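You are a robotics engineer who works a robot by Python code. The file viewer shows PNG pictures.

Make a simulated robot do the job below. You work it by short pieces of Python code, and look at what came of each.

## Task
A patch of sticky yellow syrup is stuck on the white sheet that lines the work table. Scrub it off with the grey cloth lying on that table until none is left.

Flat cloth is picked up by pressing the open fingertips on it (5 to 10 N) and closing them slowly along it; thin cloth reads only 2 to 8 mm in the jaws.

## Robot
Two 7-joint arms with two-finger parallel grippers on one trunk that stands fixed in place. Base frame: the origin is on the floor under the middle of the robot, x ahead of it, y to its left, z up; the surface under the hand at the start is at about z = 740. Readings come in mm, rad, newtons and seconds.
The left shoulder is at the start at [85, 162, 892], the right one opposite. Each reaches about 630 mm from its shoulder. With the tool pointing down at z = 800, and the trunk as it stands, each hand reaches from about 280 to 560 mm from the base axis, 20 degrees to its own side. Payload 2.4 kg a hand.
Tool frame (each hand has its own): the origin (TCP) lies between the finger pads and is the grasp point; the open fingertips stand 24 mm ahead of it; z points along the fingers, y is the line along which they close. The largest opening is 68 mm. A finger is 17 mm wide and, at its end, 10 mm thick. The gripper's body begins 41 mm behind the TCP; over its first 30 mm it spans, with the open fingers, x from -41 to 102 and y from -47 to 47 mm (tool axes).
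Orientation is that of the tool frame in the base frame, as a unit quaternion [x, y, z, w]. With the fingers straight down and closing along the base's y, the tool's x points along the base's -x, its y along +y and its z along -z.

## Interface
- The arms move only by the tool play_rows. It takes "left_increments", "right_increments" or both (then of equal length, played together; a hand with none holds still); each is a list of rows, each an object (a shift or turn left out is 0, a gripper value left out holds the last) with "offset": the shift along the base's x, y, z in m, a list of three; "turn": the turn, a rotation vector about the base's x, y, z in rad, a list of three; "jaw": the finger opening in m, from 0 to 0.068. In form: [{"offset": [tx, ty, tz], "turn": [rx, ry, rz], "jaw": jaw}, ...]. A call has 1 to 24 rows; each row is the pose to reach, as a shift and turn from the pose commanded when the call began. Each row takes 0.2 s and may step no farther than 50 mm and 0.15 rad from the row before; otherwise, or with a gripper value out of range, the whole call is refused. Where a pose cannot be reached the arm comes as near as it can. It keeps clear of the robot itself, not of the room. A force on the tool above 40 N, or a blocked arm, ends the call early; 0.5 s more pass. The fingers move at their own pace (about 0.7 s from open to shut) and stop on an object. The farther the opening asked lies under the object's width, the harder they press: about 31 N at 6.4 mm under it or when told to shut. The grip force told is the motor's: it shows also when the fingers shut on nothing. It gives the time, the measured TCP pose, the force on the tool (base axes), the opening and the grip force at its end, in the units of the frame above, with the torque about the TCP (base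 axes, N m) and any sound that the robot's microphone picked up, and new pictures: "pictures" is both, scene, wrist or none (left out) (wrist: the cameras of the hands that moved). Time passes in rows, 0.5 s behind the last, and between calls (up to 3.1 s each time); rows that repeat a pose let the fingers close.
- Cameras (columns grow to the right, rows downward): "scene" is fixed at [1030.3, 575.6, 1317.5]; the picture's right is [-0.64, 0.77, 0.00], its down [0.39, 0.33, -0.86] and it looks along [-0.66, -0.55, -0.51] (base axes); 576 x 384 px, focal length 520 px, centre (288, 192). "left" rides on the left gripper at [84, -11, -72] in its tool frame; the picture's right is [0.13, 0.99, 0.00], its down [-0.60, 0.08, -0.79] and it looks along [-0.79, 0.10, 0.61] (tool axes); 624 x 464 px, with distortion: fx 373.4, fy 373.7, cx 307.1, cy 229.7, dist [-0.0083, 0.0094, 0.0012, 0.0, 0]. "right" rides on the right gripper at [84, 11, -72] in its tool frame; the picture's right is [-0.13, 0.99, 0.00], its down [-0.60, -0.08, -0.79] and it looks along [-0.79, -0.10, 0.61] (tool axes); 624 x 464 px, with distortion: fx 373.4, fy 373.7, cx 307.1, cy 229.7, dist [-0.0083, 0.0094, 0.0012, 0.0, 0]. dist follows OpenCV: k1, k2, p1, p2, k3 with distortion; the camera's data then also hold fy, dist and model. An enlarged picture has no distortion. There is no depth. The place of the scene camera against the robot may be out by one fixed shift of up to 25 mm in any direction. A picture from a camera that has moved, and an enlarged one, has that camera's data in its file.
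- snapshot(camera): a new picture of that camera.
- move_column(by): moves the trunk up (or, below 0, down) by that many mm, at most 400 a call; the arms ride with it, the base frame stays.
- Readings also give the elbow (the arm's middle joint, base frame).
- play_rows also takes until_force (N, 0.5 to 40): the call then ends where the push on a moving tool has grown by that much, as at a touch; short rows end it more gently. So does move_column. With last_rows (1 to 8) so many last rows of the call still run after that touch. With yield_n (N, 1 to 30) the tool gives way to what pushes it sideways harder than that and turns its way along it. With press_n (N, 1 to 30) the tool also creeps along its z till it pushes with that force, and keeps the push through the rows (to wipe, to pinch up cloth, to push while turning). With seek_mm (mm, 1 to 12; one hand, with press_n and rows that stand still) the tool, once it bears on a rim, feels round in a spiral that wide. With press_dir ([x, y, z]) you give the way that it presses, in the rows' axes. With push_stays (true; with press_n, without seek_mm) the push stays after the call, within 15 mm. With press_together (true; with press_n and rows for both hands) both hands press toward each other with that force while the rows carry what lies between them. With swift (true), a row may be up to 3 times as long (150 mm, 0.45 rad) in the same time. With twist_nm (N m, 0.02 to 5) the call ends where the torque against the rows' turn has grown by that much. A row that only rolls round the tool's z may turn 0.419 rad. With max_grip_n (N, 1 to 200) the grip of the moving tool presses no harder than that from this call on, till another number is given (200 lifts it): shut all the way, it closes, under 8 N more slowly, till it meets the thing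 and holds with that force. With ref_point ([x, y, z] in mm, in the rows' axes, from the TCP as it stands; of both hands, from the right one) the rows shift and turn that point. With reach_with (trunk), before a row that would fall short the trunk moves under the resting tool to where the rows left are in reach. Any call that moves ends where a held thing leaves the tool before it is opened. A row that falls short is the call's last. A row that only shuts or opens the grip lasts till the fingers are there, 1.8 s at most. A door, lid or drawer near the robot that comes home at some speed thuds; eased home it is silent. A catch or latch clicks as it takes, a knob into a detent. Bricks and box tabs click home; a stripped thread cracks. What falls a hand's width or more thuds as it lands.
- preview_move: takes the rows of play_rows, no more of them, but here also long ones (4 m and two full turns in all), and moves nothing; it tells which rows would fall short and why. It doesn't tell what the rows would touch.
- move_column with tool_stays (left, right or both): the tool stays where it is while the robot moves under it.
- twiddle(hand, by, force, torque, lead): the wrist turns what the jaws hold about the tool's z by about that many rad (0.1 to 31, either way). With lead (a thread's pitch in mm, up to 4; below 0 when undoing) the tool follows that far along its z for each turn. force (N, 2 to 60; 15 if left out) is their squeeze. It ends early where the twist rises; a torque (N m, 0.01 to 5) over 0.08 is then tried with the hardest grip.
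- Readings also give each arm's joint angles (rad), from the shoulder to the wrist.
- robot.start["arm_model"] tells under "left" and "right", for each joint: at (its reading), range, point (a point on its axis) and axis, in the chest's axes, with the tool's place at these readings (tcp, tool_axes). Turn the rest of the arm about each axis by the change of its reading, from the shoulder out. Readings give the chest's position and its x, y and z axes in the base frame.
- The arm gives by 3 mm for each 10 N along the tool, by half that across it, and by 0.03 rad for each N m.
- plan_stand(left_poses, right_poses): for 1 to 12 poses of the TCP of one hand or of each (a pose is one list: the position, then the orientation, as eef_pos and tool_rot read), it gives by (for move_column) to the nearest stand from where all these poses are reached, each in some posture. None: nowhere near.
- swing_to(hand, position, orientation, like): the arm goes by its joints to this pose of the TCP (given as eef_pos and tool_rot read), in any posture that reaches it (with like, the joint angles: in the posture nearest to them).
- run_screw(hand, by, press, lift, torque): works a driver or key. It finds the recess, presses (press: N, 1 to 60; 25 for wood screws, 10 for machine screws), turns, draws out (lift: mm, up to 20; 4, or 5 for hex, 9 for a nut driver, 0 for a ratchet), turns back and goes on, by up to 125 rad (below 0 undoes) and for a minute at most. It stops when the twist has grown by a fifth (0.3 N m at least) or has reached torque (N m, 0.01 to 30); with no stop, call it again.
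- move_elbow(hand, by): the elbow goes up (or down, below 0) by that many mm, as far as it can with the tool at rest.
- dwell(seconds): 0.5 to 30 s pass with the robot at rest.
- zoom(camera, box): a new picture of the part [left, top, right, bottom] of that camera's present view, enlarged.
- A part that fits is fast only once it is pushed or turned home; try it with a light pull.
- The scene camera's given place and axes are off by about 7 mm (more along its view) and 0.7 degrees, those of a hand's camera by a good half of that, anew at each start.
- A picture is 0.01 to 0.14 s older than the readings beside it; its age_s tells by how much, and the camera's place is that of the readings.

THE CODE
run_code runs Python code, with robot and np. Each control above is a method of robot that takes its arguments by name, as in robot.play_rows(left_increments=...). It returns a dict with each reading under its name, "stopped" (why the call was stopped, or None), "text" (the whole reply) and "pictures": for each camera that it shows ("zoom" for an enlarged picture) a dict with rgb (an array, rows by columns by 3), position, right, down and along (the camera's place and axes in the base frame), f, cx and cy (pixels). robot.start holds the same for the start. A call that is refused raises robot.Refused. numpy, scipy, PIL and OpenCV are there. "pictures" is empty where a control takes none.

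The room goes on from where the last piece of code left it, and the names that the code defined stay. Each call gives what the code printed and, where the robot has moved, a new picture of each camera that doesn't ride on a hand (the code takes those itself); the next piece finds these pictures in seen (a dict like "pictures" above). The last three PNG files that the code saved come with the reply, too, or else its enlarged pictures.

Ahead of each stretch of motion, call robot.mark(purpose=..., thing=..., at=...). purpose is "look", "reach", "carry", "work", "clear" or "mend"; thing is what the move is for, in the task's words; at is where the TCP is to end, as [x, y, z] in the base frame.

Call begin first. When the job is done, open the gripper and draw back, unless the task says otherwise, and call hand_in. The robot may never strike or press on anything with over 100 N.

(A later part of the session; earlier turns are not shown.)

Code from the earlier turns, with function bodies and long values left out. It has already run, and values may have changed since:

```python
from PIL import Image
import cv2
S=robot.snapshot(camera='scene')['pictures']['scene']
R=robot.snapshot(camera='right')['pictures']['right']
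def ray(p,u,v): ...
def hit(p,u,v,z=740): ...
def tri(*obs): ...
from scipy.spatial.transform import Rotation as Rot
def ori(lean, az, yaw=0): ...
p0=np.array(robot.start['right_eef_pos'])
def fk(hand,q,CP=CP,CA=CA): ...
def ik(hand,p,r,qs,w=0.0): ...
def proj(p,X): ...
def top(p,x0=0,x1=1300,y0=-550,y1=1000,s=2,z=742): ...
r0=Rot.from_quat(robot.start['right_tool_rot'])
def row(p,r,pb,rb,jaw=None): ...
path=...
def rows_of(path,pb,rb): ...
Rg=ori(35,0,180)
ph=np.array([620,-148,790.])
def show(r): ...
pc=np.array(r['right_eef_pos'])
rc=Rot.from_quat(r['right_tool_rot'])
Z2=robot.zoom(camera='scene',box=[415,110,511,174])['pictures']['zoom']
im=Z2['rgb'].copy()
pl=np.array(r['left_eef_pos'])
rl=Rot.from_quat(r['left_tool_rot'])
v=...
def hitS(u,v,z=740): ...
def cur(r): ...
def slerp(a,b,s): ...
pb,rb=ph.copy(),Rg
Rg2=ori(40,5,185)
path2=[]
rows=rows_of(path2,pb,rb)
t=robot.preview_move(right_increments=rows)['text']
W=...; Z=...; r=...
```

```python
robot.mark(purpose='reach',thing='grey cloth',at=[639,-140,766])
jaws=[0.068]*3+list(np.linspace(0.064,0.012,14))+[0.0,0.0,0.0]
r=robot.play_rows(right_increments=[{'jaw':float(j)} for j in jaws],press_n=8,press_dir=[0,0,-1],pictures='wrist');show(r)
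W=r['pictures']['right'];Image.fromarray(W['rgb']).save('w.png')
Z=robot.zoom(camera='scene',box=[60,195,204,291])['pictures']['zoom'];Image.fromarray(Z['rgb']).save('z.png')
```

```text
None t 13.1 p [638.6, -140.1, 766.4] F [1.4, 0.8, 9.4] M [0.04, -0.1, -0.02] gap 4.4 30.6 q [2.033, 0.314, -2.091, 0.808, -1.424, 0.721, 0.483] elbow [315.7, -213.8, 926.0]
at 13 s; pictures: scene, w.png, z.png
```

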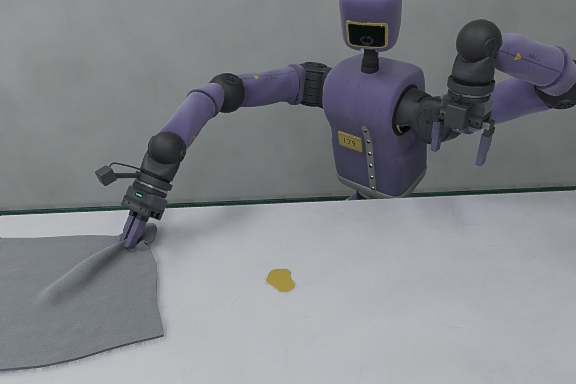

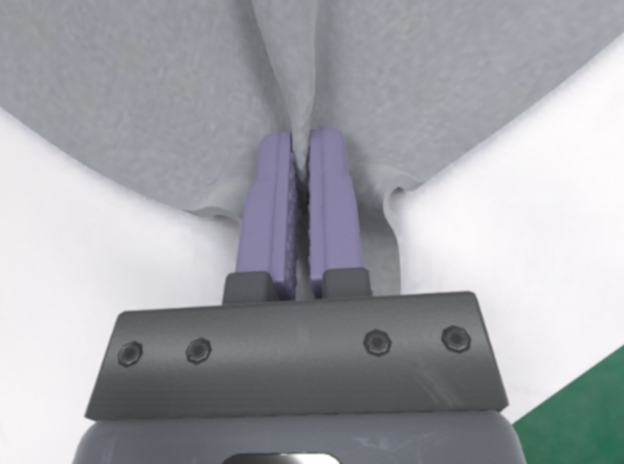

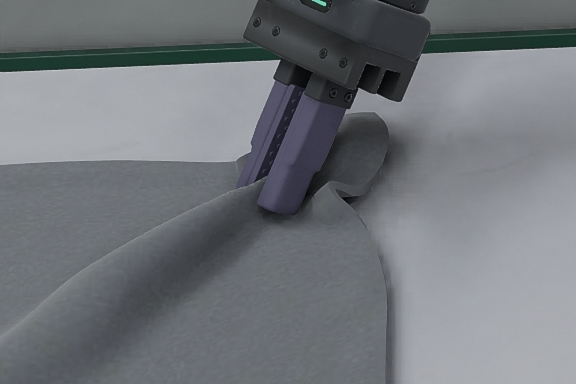

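```python
def yellow(p,thr=25):
    a=p['rgb'].astype(int);return (np.minimum(a[...,0],a[...,1])-a[...,2])>thr
def syrup(box=[235,250,331,314],thr=25):
    Z=robot.zoom(camera='scene',box=box)['pictures']['zoom']
    m=yellow(Z,thr);v,u=np.nonzero(m);k=(box[2]-box[0])/Z['rgb'].shape[1]
    P=np.array([hitS(box[0]+a*k,box[1]+b*k,741)[:2] for a,b in zip(u[::7],v[::7])])
    return Z,m,P
Zs0,m0,P0=syrup();print(m0.sum(),P0.mean(0),P0.min(0),P0.max(0))
az=36;ea=np.array([np.cos(np.radians(az)),np.sin(np.radians(az))]);eb=np.array([-ea[1],ea[0]])
C=P0.mean(0);print('a',((P0-C)@ea).min(),((P0-C)@ea).max(),'b',((P0-C)@eb).min(),((P0-C)@eb).max())
Rw=ori(40,az,az+180)
pb,rb=cur(r);rb=Rg2
pe=np.r_[C-9*ea-12*ea,788]
path3=[]
N=16
for i in range(1,N+1):
    s=i/N;se=3*s*s-2*s**3
    p=pb+(pe-pb)*se
    p[2]=pb[2]+(pe[2]-pb[2])*min(1,s*5)+18*np.sin(np.pi*s)
    p[0]-=15*np.sin(np.pi*se)
    path3.append((p,slerp(rb,Rw,se)))
rows=rows_of(path3,pb,rb)
t=robot.preview_move(right_increments=rows)['text'];print(t)
if t.startswith('every'):
    robot.mark(purpose='carry',thing='grey cloth',at=[float(a) for a in pe])
    r=robot.play_rows(right_increments=rows,pictures='wrist');show(r)
    W=r['pictures']['right'];Image.fromarray(W['rgb']).save('w.png')
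    Z=robot.zoom(camera='scene',box=[200,215,344,311])['pictures']['zoom'];Image.fromarray(Z['rgb']).save('z.png')
```

```text
17803 [538.77699311 128.9359821 ] [511.06897249 100.27844   ] [560.8508581  158.15370998]
a -29.264176157109855 29.630961653496072 b -24.47987550283166 24.171652095616334
every row is in reach
None t 17.2 p [521.4, 115.7, 784.2] F [0.5, -0.3, -0.1] M [-0.03, 0.0, -0.07] gap 4.5 30.7 q [2.19, -0.031, -2.016, 1.225, -1.546, 0.71, 0.756] elbow [309.7, -129.5, 960.9]
at 18 s; pictures: scene, w.png, z.png
```

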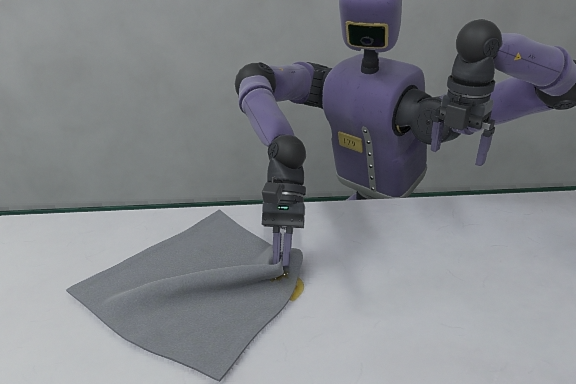

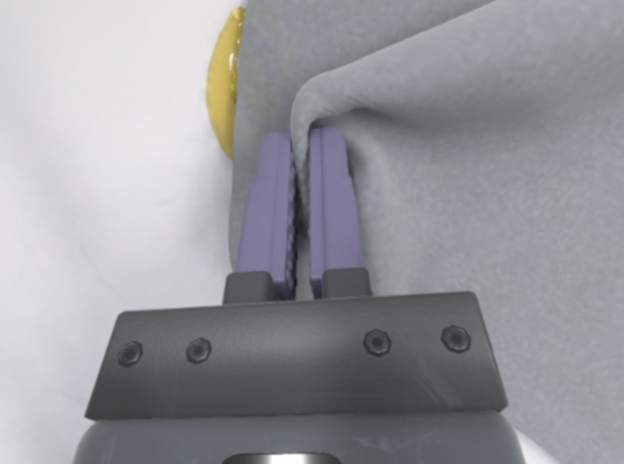

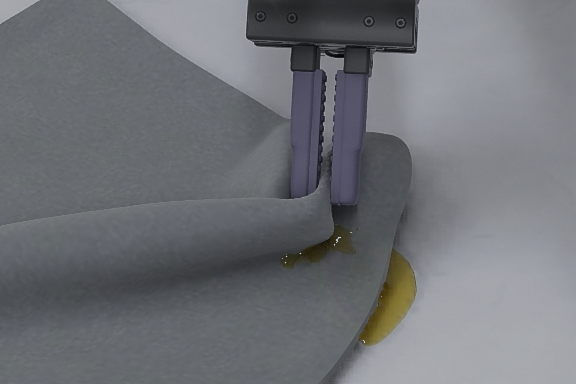

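```python
def tcp(a,b): return C+(a-9)*ea+b*eb
pb,rb=cur(r)
print(robot.preview_move(right_increments=[{'offset':list((np.r_[tcp(a,b),762]-pb)/1000)} for a,b in ((34,-22),(34,22),(-34,22),(-34,-22))])['text'])
robot.mark(purpose='work',thing='yellow syrup',at=[float(a) for a in np.r_[tcp(0,0),766]])
r=robot.play_rows(right_increments=[{'offset':[0,0,-d/1000]} for d in (5,10,13,16,19,22,25,28)],until_force=5);show(r)
def scrub(ab,F=12,pics=None):
    global r
    pb,_=cur(r)
    rows=[{'offset':[float(x) for x in np.r_[tcp(a,b)-pb[:2],0]/1000]} for a,b in ab]
    kw={'pictures':pics} if pics else {}
    r=robot.play_rows(right_increments=rows,press_n=F,press_dir=[0,0,-1],**kw);show(r)
ab=[]
for i in range(24):
    a=-32*np.cos(np.pi*(i+2)/3)
    b=-20*min(1,i/18)
    ab.append((a,b))
if r['right_eef_pos'][2]<772:
    scrub(ab,12,'wrist')
    W=r['pictures']['right'];Image.fromarray(W['rgb']).save('w.png')
    Z=robot.zoom(camera='scene',box=[200,225,344,321])['pictures']['zoom'];Image.fromarray(Z['rgb']).save('z.png')
```

```text
every row is in reach
stopped in row 7 (right hand): the force on the tool changed by as much as was asked; the commanded pose now lies on the row's line, as far along as the tool got t 23.1 p [520.3, 115.3, 769.1] F [0.5, 0.1, 2.6] M [0.0, -0.08, -0.1] gap 4.5 30.9 q [2.164, -0.037, -2.042, 1.236, -1.59, 0.679, 0.796] elbow [314.2, -128.3, 956.1]
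None t 28.5 p [528.7, 97.0, 767.1] F [-2.9, -1.6, 12.7] M [-0.13, -0.13, -0.1] gap 4.5 31.4 q [2.149, 0.012, -2.047, 1.237, -1.583, 0.663, 0.742] elbow [316.6, -141.5, 953.3]
at 29 s; pictures: scene, w.png, z.png
```

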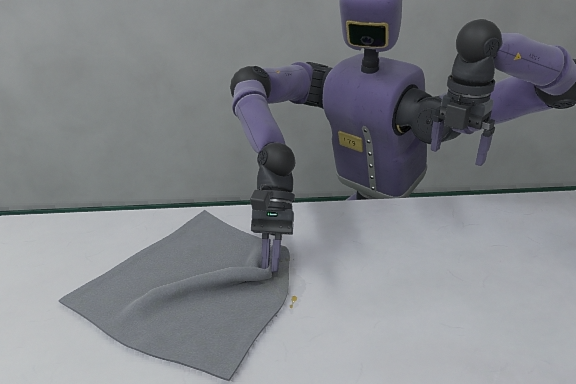

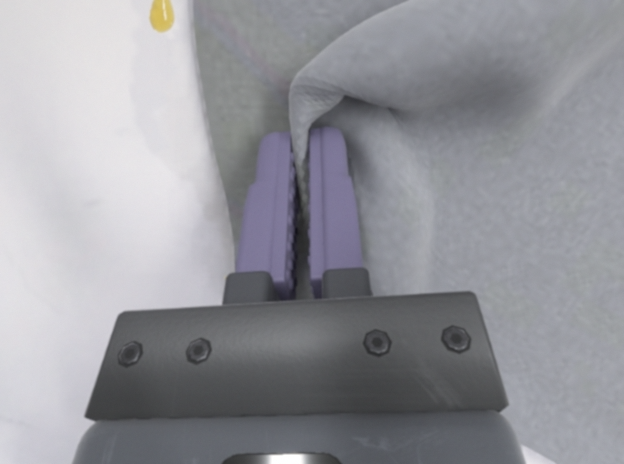

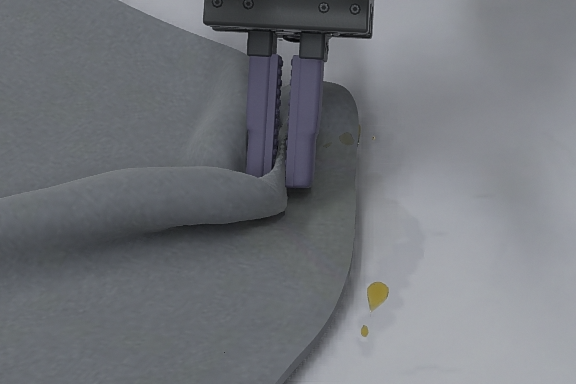

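```python
def AB(P): P=np.array(P)[:2]-C;return np.array([P@ea,P@eb]).round(1)
for u,v in [(377,294),(364,331),(347,139),(360,132),(374,138),(225,352),(420,240),(365,355)]:
    print((u,v),AB(hitS(200+u/4,225+v/4,741)))
print(AB(hit(W,162,14,741)),AB(cur(r)[0]))
Z=robot.zoom(camera='scene',box=[235,235,340,325])['pictures']['zoom'];Image.fromarray(Z['rgb']).resize((Z['rgb'].shape[1]*2,Z['rgb'].shape[0]*2),Image.LANCZOS).save('z.png')
Z=robot.zoom(camera='right',box=[60,0,380,300])['pictures']['zoom'];Image.fromarray(Z['rgb']).save('z2.png')
```

```text
(377, 294) [42.4 25.1]
(364, 331) [63.4 21.6]
(347, 139) [-54.1   4.8]
(360, 132) [-59.3  10.1]
(374, 138) [-55.6  16.6]
(225, 352) [ 78.4 -30.9]
(420, 240) [ 9.3 40.4]
(365, 355) [76.2 23. ]
[42.3 25.3] [-26.9 -19.9]
at 30 s; pictures: z.png, z2.png
```

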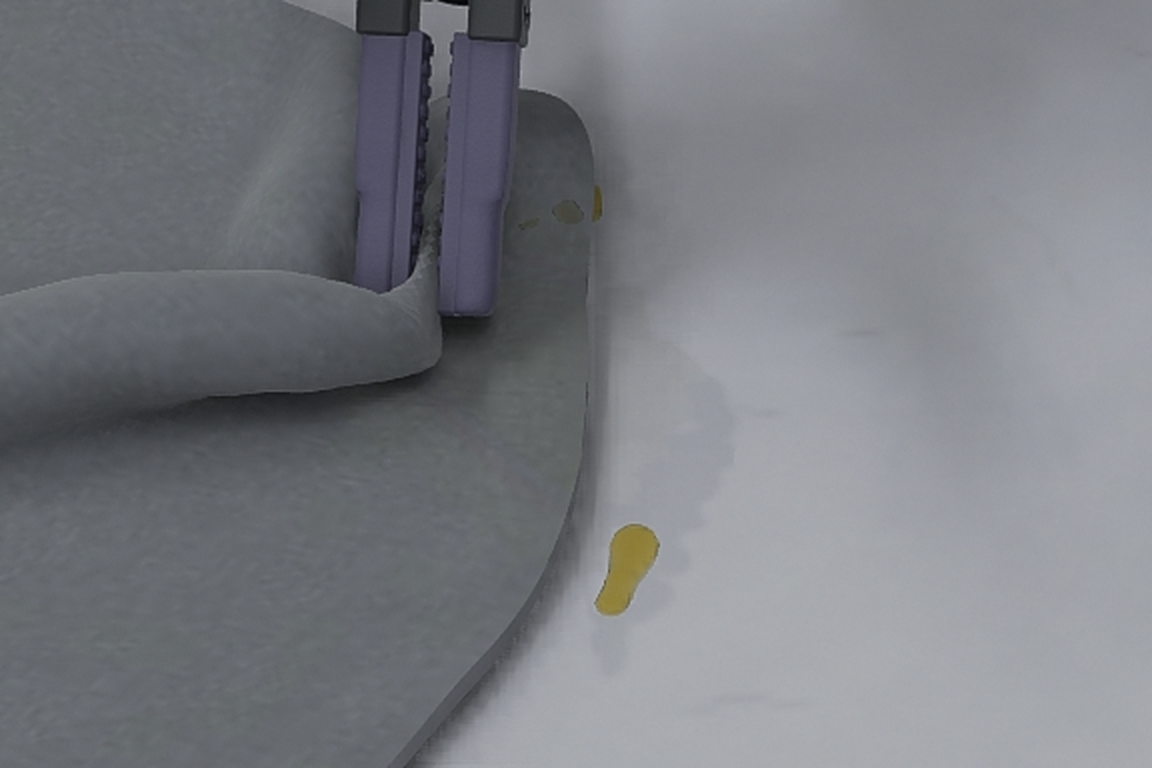

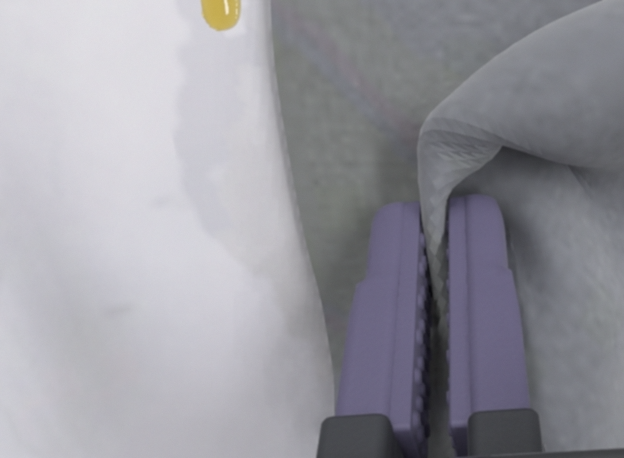

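```python
pb,rb=cur(r)
for lean in (40,44,48):
  for a,b in ((45,24),(55,24),(65,24),(65,-20),(-65,20)):
    print(lean,a,b,robot.preview_move(right_increments=rows_of([(np.r_[tcp(a,b),763],ori(lean,az,az+180))],pb,Rw))['text'][:120])
```

```text
40 45 24 right hand would fall short: row 1 (row 1: joint 2 at its end (1 is at the shoulder); short by 9.0 mm and 0.0 rad; the l
40 55 24 right hand would fall short: row 1 (row 1: joint 2 at its end (1 is at the shoulder); short by 19.0 mm and 0.0 rad; no c
40 65 24 right hand would fall short: row 1 (row 1: joint 2 at its end (1 is at the shoulder); short by 30.0 mm and 0.0 rad; no c
40 65 -20 right hand would fall short: row 1 (row 1: joint 2 at its end (1 is at the shoulder); short by 27.0 mm and 0.0 rad; no c
40 -65 20 every row is in reach
44 45 24 every row is in reach
44 55 24 right hand would fall short: row 1 (row 1: joint 2 at its end (1 is at the shoulder); short by 10.0 mm and 0.0 rad; the 
44 65 24 right hand would fall short: row 1 (row 1: joint 2 at its end (1 is at the shoulder); short by 22.0 mm and 0.017 rad; no
44 65 -20 right hand would fall short: row 1 (row 1: joint 2 at its end (1 is at the shoulder); short by 21.0 mm and 0.017 rad; no
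44 -65 20 every row is in reach
48 45 24 every row is in reach
48 55 24 every row is in reach
48 65 24 right hand would fall short: row 1 (row 1: joint 2 at its end (1 is at the shoulder); short by 13.0 mm and 0.017 rad; th
48 65 -20 right hand would fall short: row 1 (row 1: joint 2 at its end (1 is at the shoulder); short by 14.0 mm and 0.017 rad; th
48 -65 20 every row is in reach
at 30 s; pictures: scene
```

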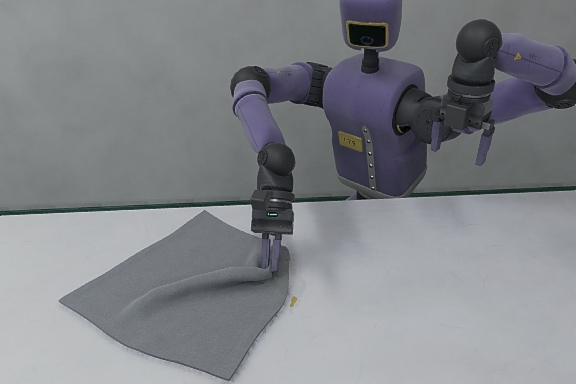

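```python
lean_now=40
def scrub2(abl,F=12,pics=None,prev=True):
    global r,lean_now
    pb,_=cur(r);rb=ori(lean_now,az,az+180)
    rows=rows_of([(np.r_[tcp(a,b),pb[2]],ori(l,az,az+180)) for a,b,l in abl],pb,rb)
    if prev:
        t=robot.preview_move(right_increments=rows)['text']
        if not t.startswith('every'): print(t);return False
    kw={'pictures':pics} if pics else {}
    r=robot.play_rows(right_increments=rows,press_n=F,press_dir=[0,0,-1],**kw);show(r)
    lean_now=abl[-1][2]
    return r['stopped'] is None
abl=[(0,-18,43),(25,-12,46),(45,-2,48),(52,12,48),(50,22,48),(35,24,48),(20,24,48),(35,24,48),(51,23,48),(35,23,48),(15,22,48),(32,22,48),(48,21,48),(28,20,48),(0,20,48),(-25,20,48),(0,18,48),(28,16,48),(0,15,48),(-30,14,48),(-2,12,48),(26,11,48),(-2,10,48),(-30,10,48)]
robot.mark(purpose='work',thing='yellow syrup',at=[float(a) for a in np.r_[tcp(-30,10),766]])
scrub2(abl,12,'wrist')
W=r['pictures']['right'];Image.fromarray(W['rgb']).save('w.png')
Z=robot.zoom(camera='scene',box=[215,230,365,330])['pictures']['zoom'];Image.fromarray(Z['rgb']).resize((1152,768),Image.LANCZOS).save('z.png')
```

```text
None t 35.0 p [504.3, 115.0, 766.7] F [2.6, 0.9, 10.3] M [0.01, -0.18, -0.06] gap 4.6 31.1 q [2.269, -0.021, -2.197, 1.487, -2.026, 0.517, 1.363] elbow [306.0, -134.9, 979.9]
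at 35 s; pictures: scene, w.png, z.png
```

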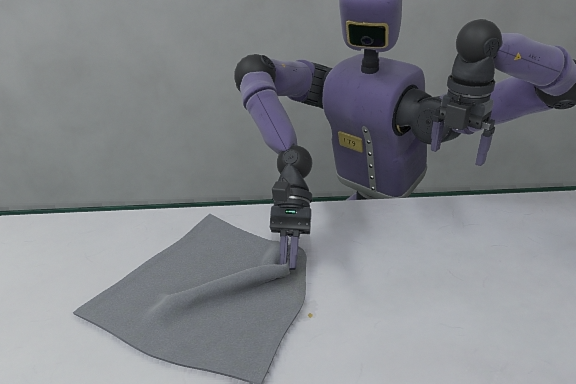

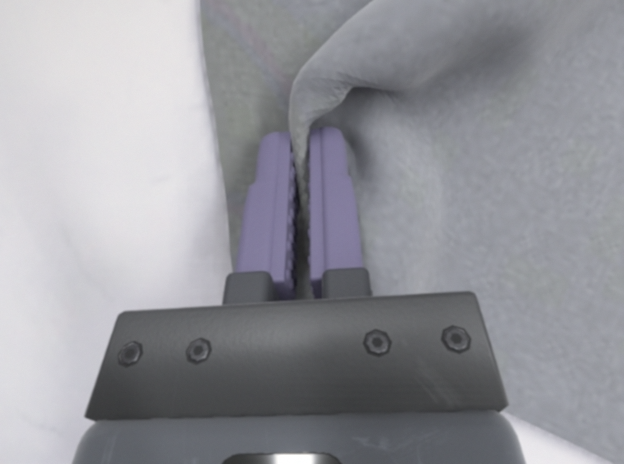

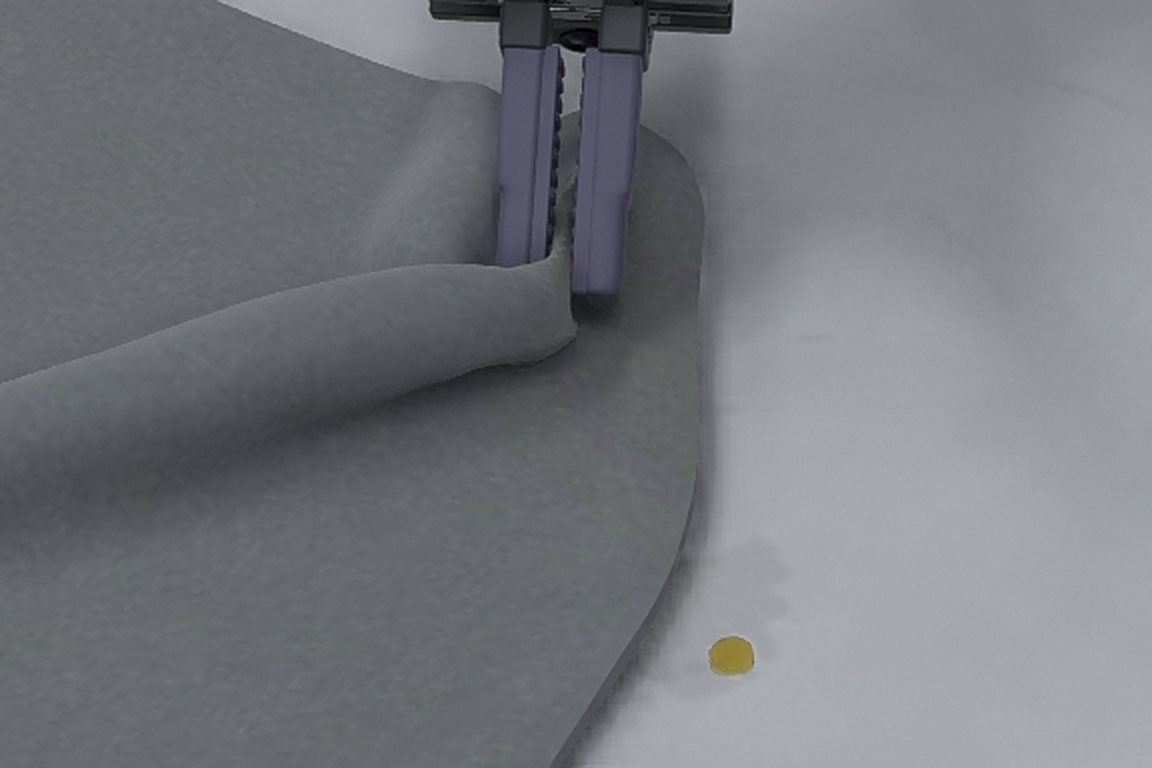

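```python
D=hitS(215+731/7.68,230+656/7.68,741);print(D,AB(D))
pb,rb=cur(r)
for lean in (48,51):
 for azz in (36,42):
  for a,b in ((48,46),(54,46),(60,46)):
    print(lean,azz,a,b,robot.preview_move(right_increments=rows_of([(np.r_[tcp(a-8,15),810],ori(lean,az,az+180)),(np.r_[tcp(a,b),810],ori(lean,azz,azz+180)),(np.r_[tcp(a,b),763],ori(lean,azz,azz+180))],pb,ori(48,az,az+180)))['text'][:120])
```

```text
[570.97010257 216.90165974 741.        ] [77.7 52.2]
48 36 48 46 every row is in reach
48 36 54 46 every row is in reach
48 36 60 46 right hand would fall short: row 2, 3 (row 2: joint 2 at its end (1 is at the shoulder); short by 12.0 mm and 0.0 rad; t
48 42 48 46 every row is in reach
48 42 54 46 every row is in reach
48 42 60 46 right hand would fall short: row 2, 3 (row 2: joint 2 at its end (1 is at the shoulder); short by 12.0 mm and 0.035 rad;
51 36 48 46 every row is in reach
51 36 54 46 every row is in reach
51 36 60 46 every row is in reach
51 42 48 46 every row is in reach
51 42 54 46 every row is in reach
51 42 60 46 every row is in reach
at 35 s; pictures: scene
```

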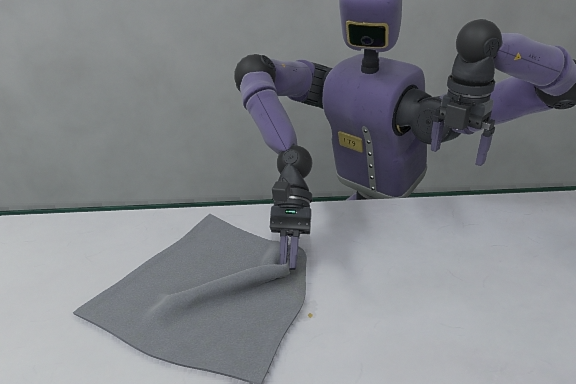

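```python
pb,_=cur(r);rb=ori(48,az,az+180)
pts=[(-26,10,780,48),(-12,10,797,48.5),(10,11,810,49),(32,16,817,50),(47,28,817,50.5),(53,42,811,51),(55,49,799,51),(55,49,786,51),(55,48,776,51),(55,48,771,51)]
rows=rows_of([(np.r_[tcp(a,b),z],ori(l,az,az+180)) for a,b,z,l in pts],pb,rb)
t=robot.preview_move(right_increments=rows)['text'];print(t)
if t.startswith('every'):
    robot.mark(purpose='work',thing='yellow syrup',at=[float(a) for a in np.r_[tcp(55,48),768]])
    r=robot.play_rows(right_increments=rows,pictures='wrist');show(r);lean_now=51
    print(AB(cur(r)[0]))
    W=r['pictures']['right'];im=W['rgb'].copy();u,v,_=proj(W,D);cv2.circle(im,(int(u),int(v)),12,(255,0,0),1);Image.fromarray(im).save('w.png')
    Z=robot.zoom(camera='scene',box=[215,250,365,350])['pictures']['zoom'];Image.fromarray(Z['rgb']).resize((1152,768),Image.LANCZOS).save('z.png')
```

```text
every row is in reach
None t 37.8 p [547.6, 196.5, 770.0] F [-0.9, 1.2, 12.3] M [0.05, -0.19, -0.05] gap 4.5 31.2 q [1.991, -0.403, -2.094, 0.656, -1.536, 0.538, 0.667] elbow [295.7, -46.1, 912.2]
[46.9 49.5]
at 38 s; pictures: scene, w.png, z.png
```

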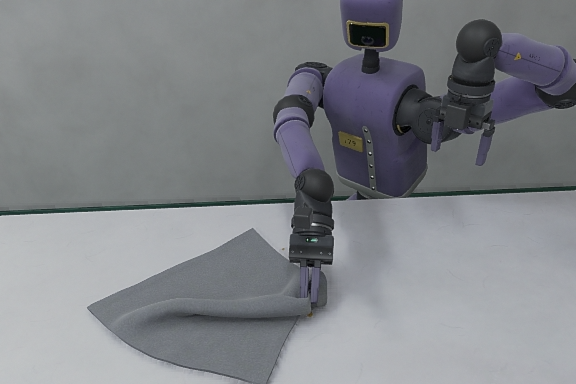

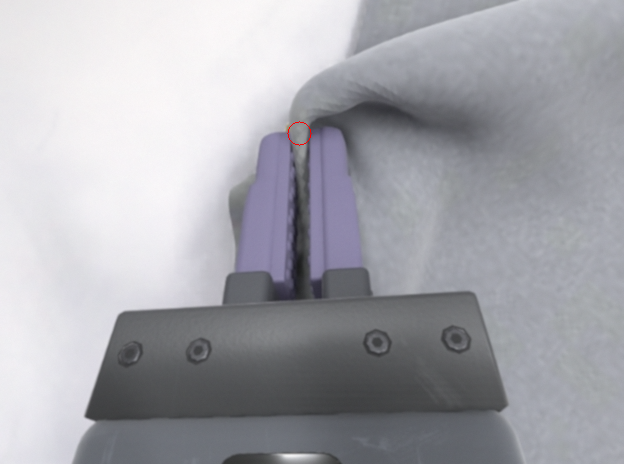

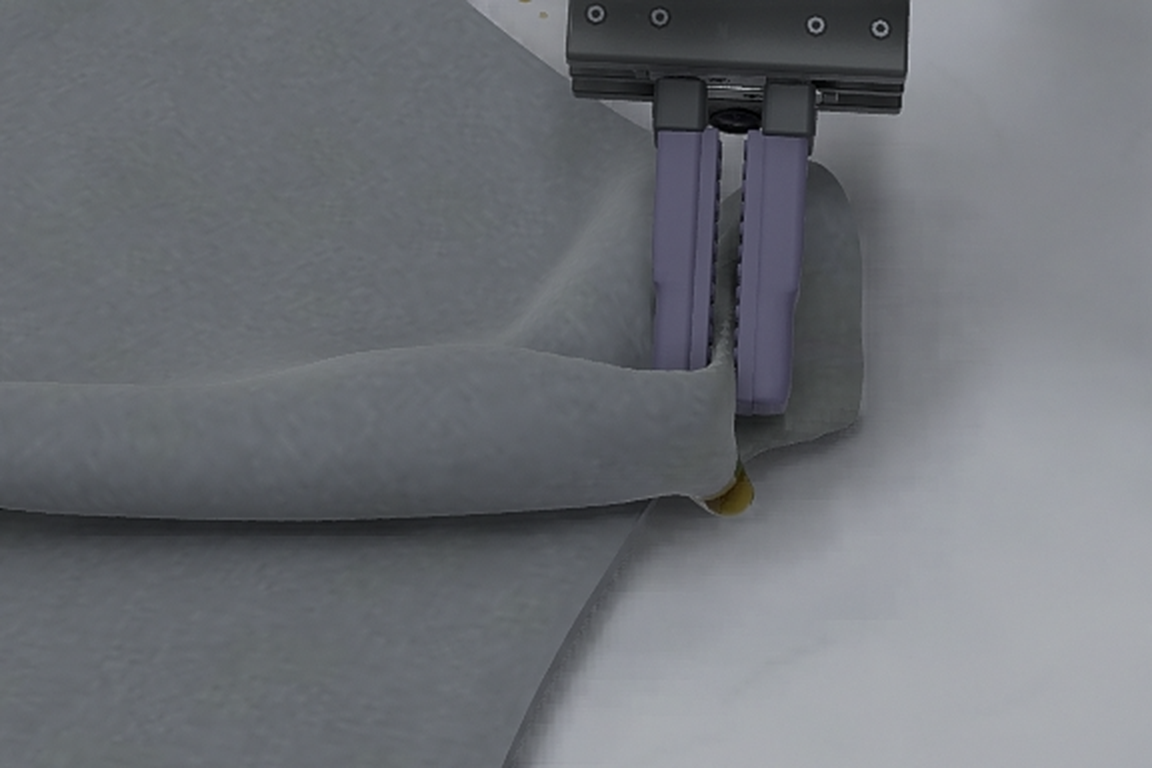

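```python
def zs(box,name):
    Z=robot.zoom(camera='scene',box=box)['pictures']['zoom'];Image.fromarray(Z['rgb']).resize((Z['rgb'].shape[1]*2,Z['rgb'].shape[0]*2),Image.LANCZOS).save(name);return Z
zs([265,280,361,344],'z.png');zs([235,220,331,284],'z2.png')
print(r['text'])
```

```text
t: 37.8
left_eef_pos: [266.0, 281.6, 940.3]
left_tool_rot: [-0.002, 1.0, 0.0, -0.001]
left_wrist_force: [-0.6, 0.2, 0.5]
left_moment: [-0.01, 0.02, -0.01]
left_finger_gap: 68.1
left_gripper_force: 0.0
left_joint angles: [0.494, 2.059, 0.405, 1.941, 2.295, -1.92, 0.552]
left_elbow: [79.7, 367.9, 1016.6]
right_eef_pos: [547.6, 196.5, 770.0]
right_tool_rot: [0.857, 0.281, 0.411, -0.132]
right_wrist_force: [-0.9, 1.2, 12.3]
right_moment: [0.05, -0.19, -0.05]
right_finger_gap: 4.5
right_gripper_force: 31.2
right_joint angles: [1.991, -0.403, -2.094, 0.656, -1.536, 0.538, 0.667]
right_elbow: [295.7, -46.1, 912.2]
right joints allow a turn about the tool's z of: [2.269, -3.665]
trunk travel left (down, up): [-110.0, 739.0]
chest position: [69.7, 2.1, 897.0]
chest axes: [[0.9633, -0.0005, -0.2684], [-0.0001, 1.0, -0.0024], [0.2684, 0.0024, 0.9633]]
at 39 s; pictures: z.png, z2.png
```

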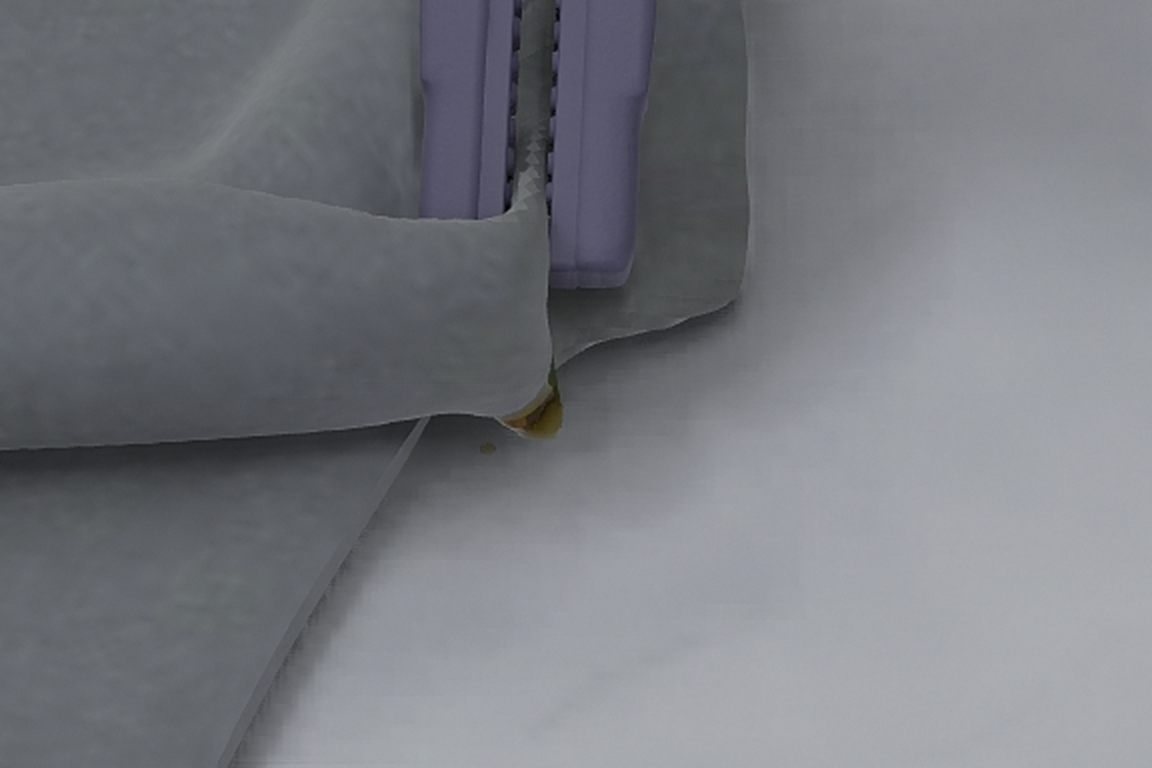

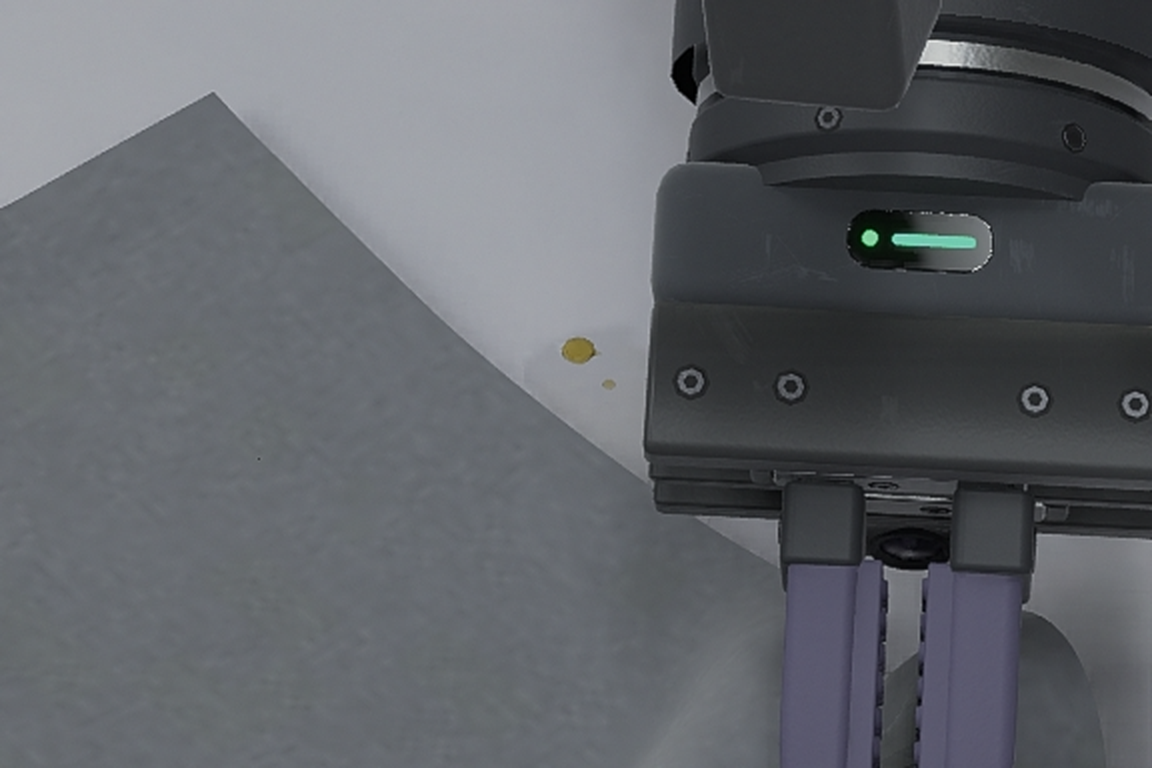

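```python
ims=[]
for i in range(12):
    o=robot.zoom(camera='scene',box=[265,280,361,344]);Z=o['pictures']['zoom']
    if i%2==1: ims.append(Z['rgb'][160:250,215:315]);print(o.get('t'),yellow(Z,15).sum())
Image.fromarray(np.vstack([np.hstack(ims[:3]),np.hstack(ims[3:])])).resize((1200,720),Image.LANCZOS).save('z.png')
print(AB(hitS(235+578/12,220+350/12,741)),AB(hitS(235+609/12,220+384/12,741)),AB(hitS(265+487/12,280+449/12,741)),AB(hitS(265+540/12,280+420/12,741)))
```

```text
None 353
None 349
None 353
None 348
None 349
None 348
[-83.7  -4.3] [-75.8   1.1] [82.4 45.4] [76.9 51.9]
at 39 s; pictures: z.png
```

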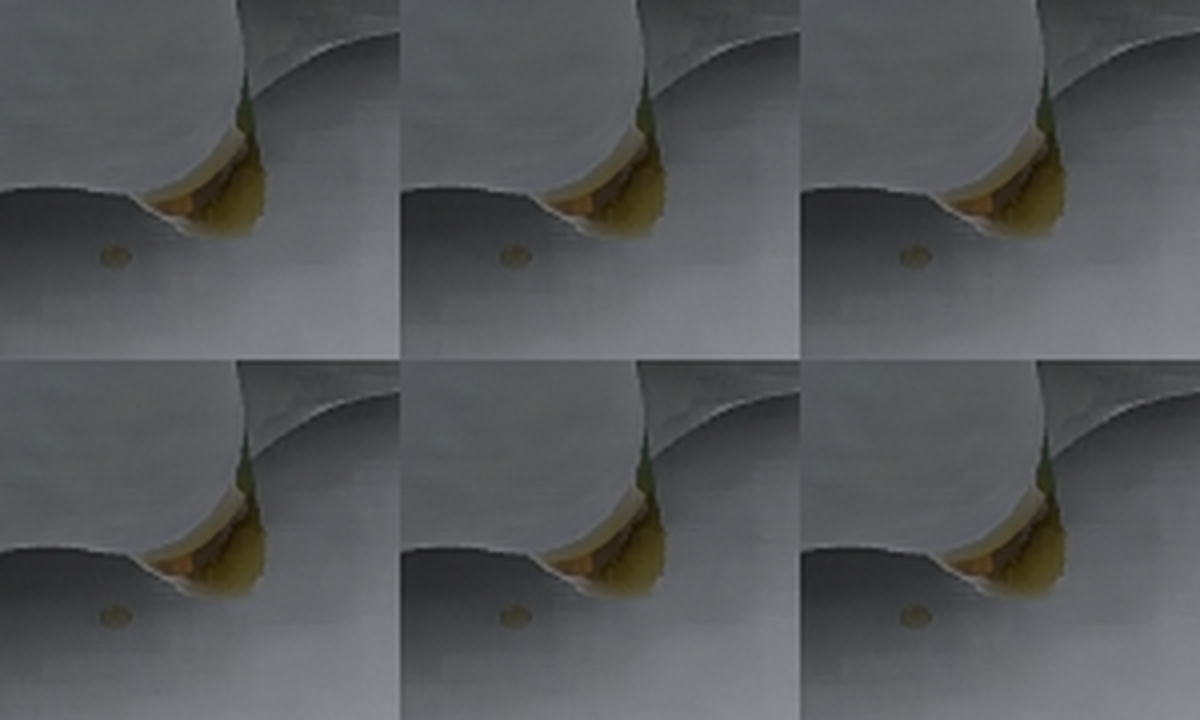

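```python
pb,_=cur(r);rb=ori(51,az,az+180)
for lean in (45,51):
  for a in (62,68,75,82,90,100):
    print(lean,a,robot.preview_move(right_increments=rows_of([(np.r_[tcp(a,50),768],ori(lean,az,az+180))],pb,rb))['text'][30:], robot.plan_stand(right_poses=[list(np.r_[tcp(a,50),768])+list(ori(lean,az,az+180).as_quat())])['by'])
zs([300,60,516,220],'z.png')
print([hitS(*uv).round() for uv in [(0,215),(350,200),(575,190)]])
```

```text
45 62 ow 1 (row 1: joint 2 at its end (1 is at the shoulder); short by 5.0 mm and 0.087 rad; no clear posture reaches the last pose from here; with reach_with the robot looks for a place from which the rows are in reach) None
45 68 ow 1 (row 1: joint 2 at its end (1 is at the shoulder); short by 10.0 mm and 0.087 rad; no clear posture reaches the last pose from here; with reach_with the robot looks for a place from which the rows are in reach) None
45 75 ow 1 (row 1: joint 2 at its end (1 is at the shoulder); short by 17.0 mm and 0.087 rad; no clear posture reaches the last pose from here; with reach_with the robot looks for a place from which the rows are in reach) None
45 82 ow 1 (row 1: joint 2 at its end (1 is at the shoulder); short by 23.0 mm and 0.087 rad; no clear posture reaches the last pose from here; with reach_with the robot looks for a place from which the rows are in reach) None
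45 90 ow 1 (row 1: joint 2 at its end (1 is at the shoulder); short by 32.0 mm and 0.105 rad; no clear posture reaches the last pose from here; with reach_with the robot looks for a place from which the rows are in reach) None
45 100 ow 1 (row 1: joint 2 at its end (1 is at the shoulder); short by 42.0 mm and 0.105 rad; no clear posture reaches the last pose from here; with reach_with the robot looks for a place from which the rows are in reach) None
51 62  None
51 68 ow 1 (row 1: joint 2 at its end (1 is at the shoulder); short by 9.0 mm and 0.0 rad; the last pose is in reach with the trunk moved by -50.0 mm; with reach_with the robot looks for a place from which the rows are in reach) None
51 75 ow 1 (row 1: joint 2 at its end (1 is at the shoulder); short by 16.0 mm and 0.0 rad; no clear posture reaches the last pose from here; with reach_with the robot looks for a place from which the rows are in reach) None
51 82 ow 1 (row 1: joint 2 at its end (1 is at the shoulder); short by 22.0 mm and 0.0 rad; no clear posture reaches the last pose from here; with reach_with the robot looks for a place from which the rows are in reach) None
51 90 ow 1 (row 1: joint 2 at its end (1 is at the shoulder); short by 30.0 mm and 0.0 rad; no clear posture reaches the last pose from here; with reach_with the robot looks for a place from which the rows are in reach) None
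51 100 ow 1 (row 1: joint 2 at its end (1 is at the shoulder); short by 40.0 mm and 0.0 rad; no clear posture reaches the last pose from here; with reach_with the robot looks for a place from which the rows are in reach) None
[array([ 752., -429.,  740.]), array([258.,  72., 740.]), array([-86., 419., 740.])]
at 39 s; pictures: scene, z.png
```

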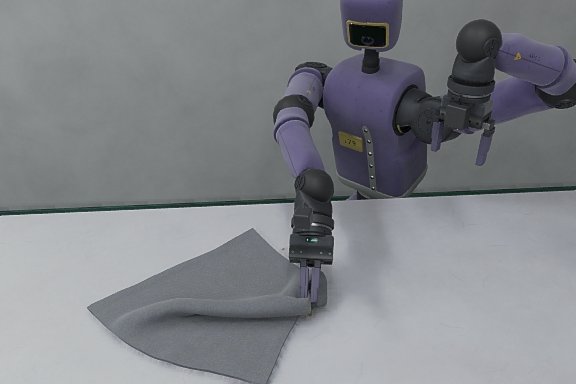

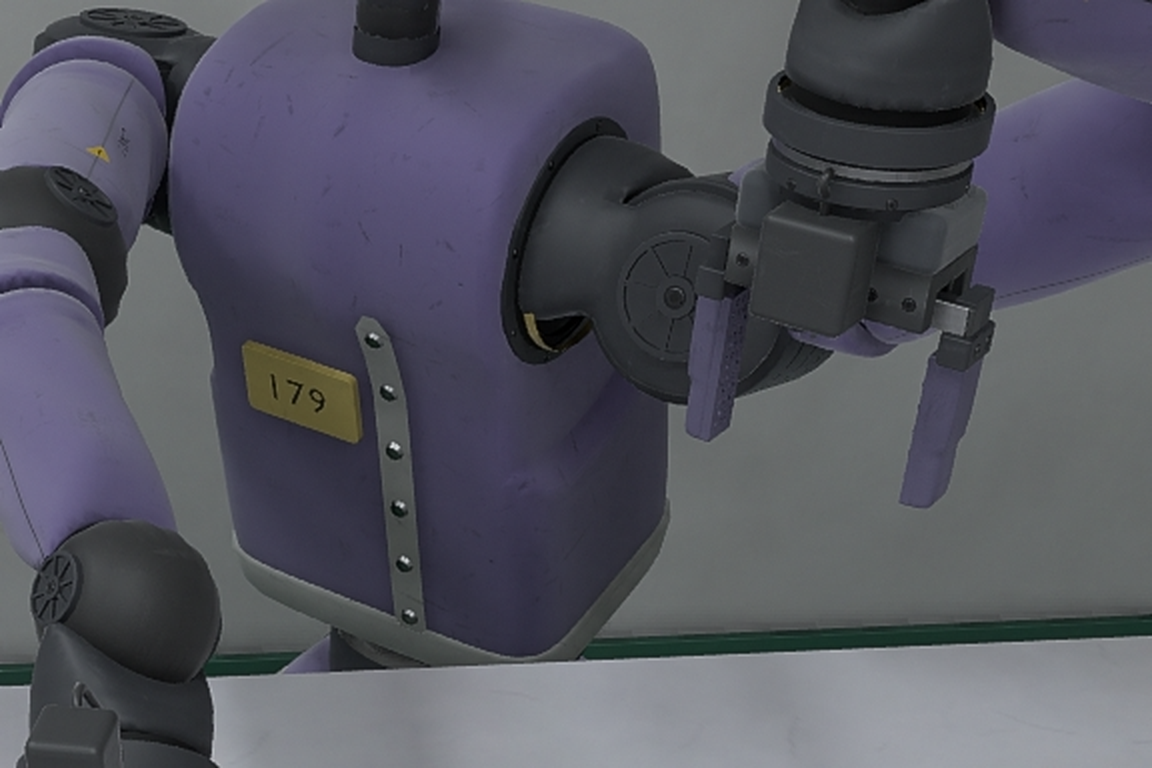

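```python
pb,_=cur(r);rb=ori(51,az,az+180)
for azz in (45,52,58):
  for a,b in ((50,100),(42,115),(48,115),(38,130)):
    print(azz,a,b,tcp(a,b).round(),robot.preview_move(right_increments=rows_of([(np.r_[tcp(48,60),840],ori(51,40,220)),(np.r_[tcp(a,b),830],ori(51,azz,azz+180)),(np.r_[tcp(a,b),770],ori(51,azz,azz+180))],pb,rb))['text'][:140])
```

```text
45 50 100 [513. 234.] right hand would fall short: row 2 (row 2: joint 2 at its end (1 is at the shoulder); short by 6.0 mm and 0.017 rad; another posture of the 
45 42 115 [498. 241.] every row is in reach
45 48 115 [503. 245.] right hand would fall short: row 2, 3 (row 2: joint 2 at its end (1 is at the shoulder); short by 10.0 mm and 0.017 rad; the last pose is in
45 38 130 [486. 251.] every row is in reach
52 50 100 [513. 234.] every row is in reach
52 42 115 [498. 241.] every row is in reach
52 48 115 [503. 245.] every row is in reach
52 38 130 [486. 251.] every row is in reach
58 50 100 [513. 234.] every row is in reach
58 42 115 [498. 241.] every row is in reach
58 48 115 [503. 245.] every row is in reach
58 38 130 [486. 251.] every row is in reach
at 39 s; pictures: scene
```

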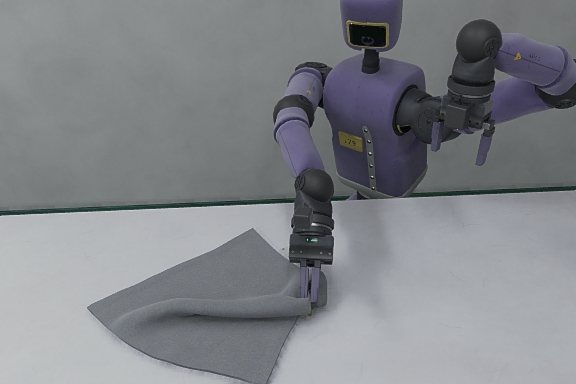

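```python
pts=[(55,49,782,36),(54,50,803,37),(53,55,826,39),(51,66,843,42),(49,82,851,46),(46,98,850,50),(44,110,840,53),(44,116,824,54),(44,119,806,54),(44,120,791,54),(44,120,783,54)]
rows=rows_of([(np.r_[tcp(a,b),z],ori(51,zz,zz+180)) for a,b,z,zz in pts],pb,rb)
t=robot.preview_move(right_increments=rows)['text'];print(t)
if t.startswith('every'):
    robot.mark(purpose='work',thing='yellow syrup',at=[float(a) for a in np.r_[tcp(44,120),783]])
    r=robot.play_rows(right_increments=rows,pictures='wrist');show(r)
    print(AB(cur(r)[0]))
    W=r['pictures']['right'];im=W['rgb'].copy();u,v,_=proj(W,D);cv2.circle(im,(int(u),int(v)),12,(255,0,0),1);Image.fromarray(im).save('w.png')
    zs([215,230,395,350],'z.png')
```

```text
every row is in reach
None t 41.8 p [494.7, 246.1, 778.2] F [0.8, 0.7, 0.4] M [0.0, -0.04, -0.11] gap 4.5 30.7 q [1.96, -0.393, -1.855, 0.761, -1.51, 0.559, 0.33] elbow [296.6, -48.7, 910.8]
[ 33.2 120.7]
at 42 s; pictures: scene, w.png, z.png
```

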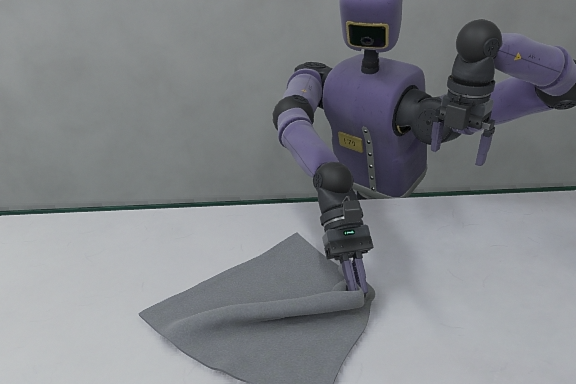

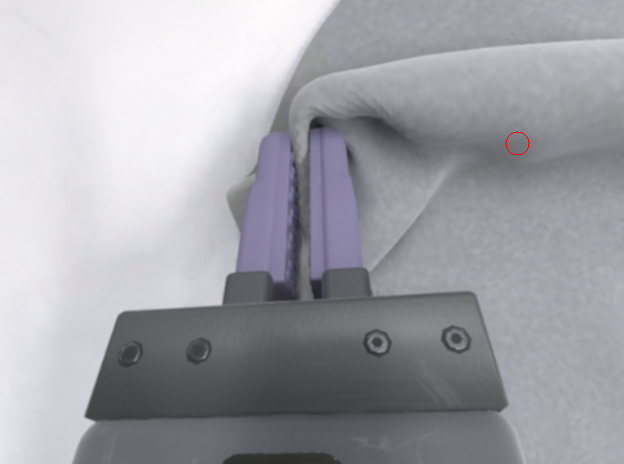

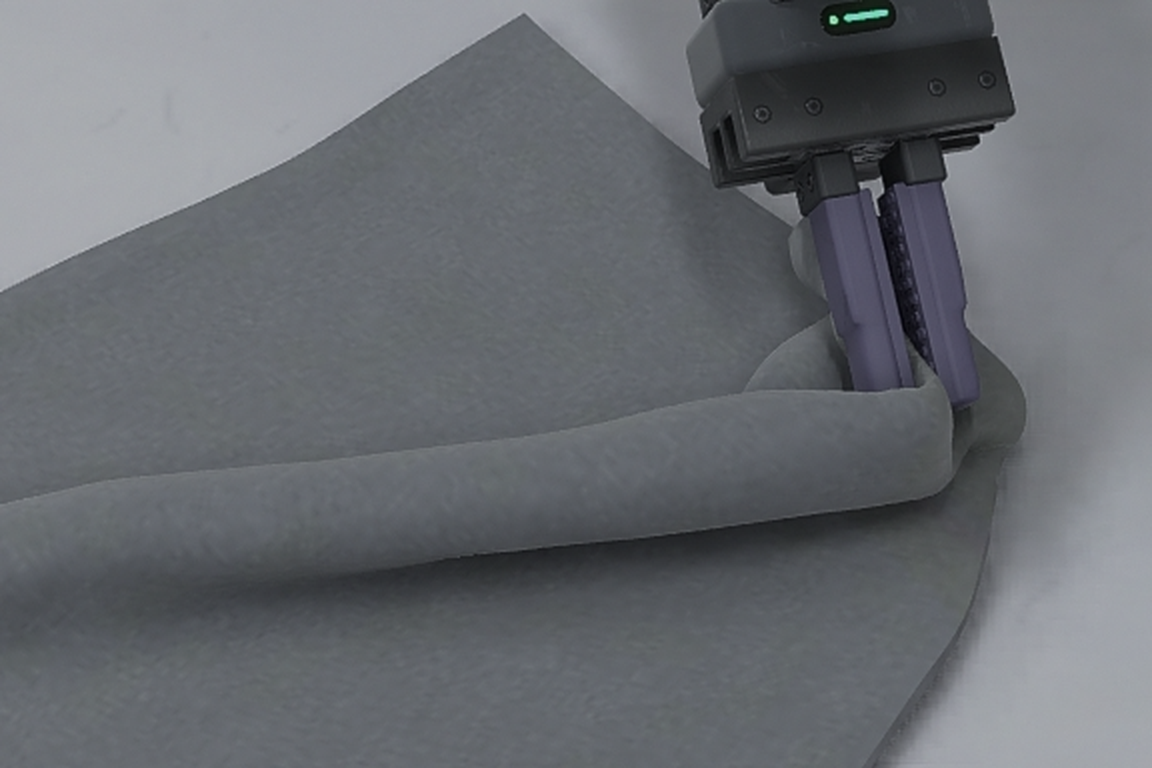

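```python
R_now=ori(51,54,234)
def scrub3(pts,F=12,pics=None):
    global r,R_now
    pb,_=cur(r)
    pth=[(np.r_[tcp(a,b),pb[2]],ori(l,zz,zz+180)) for a,b,l,zz in pts]
    rows=rows_of(pth,pb,R_now)
    t=robot.preview_move(right_increments=rows)['text']
    if not t.startswith('every'): print(t);return False
    kw={'pictures':pics} if pics else {}
    r=robot.play_rows(right_increments=rows,press_n=F,press_dir=[0,0,-1],**kw);show(r)
    R_now=pth[-1][1] if r['stopped'] is None else cur(r)[1]
    return r['stopped'] is None
pts=[(42,120,51,54),(34,120,50,54),(22,120,49,54),(8,120,48,54),(-6,120,47,54),(-20,120,46,54),(-32,120,45,54),(-38,120,45,54),(-30,120,45,54),(-16,120,45,54),(-8,120,45,54),(-16,120,45,54),(-32,120,45,54),(-44,120,44,54),(-34,120,44,54),(-20,120,44,54),(-30,120,44,54),(-46,118,43,53),(-62,112,42,52),(-75,100,41,50),(-84,82,40,47),(-90,60,40,44),(-92,38,40,41),(-92,20,40,38)]
robot.mark(purpose='work',thing='yellow syrup',at=[float(a) for a in np.r_[tcp(-92,20),770]])
scrub3(pts,10,'wrist')
W=r['pictures']['right'];Image.fromarray(W['rgb']).save('w.png')
zs([215,215,410,345],'z.png');
```

```text
None t 47.9 p [441.8, 85.0, 768.8] F [-0.3, 2.8, 10.9] M [0.14, -0.04, 0.14] gap 4.5 31.0 q [2.279, 0.183, -2.037, 1.826, -1.965, 0.738, 1.269] elbow [305.0, -181.0, 984.3]
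at 48 s; pictures: scene, w.png, z.png
```

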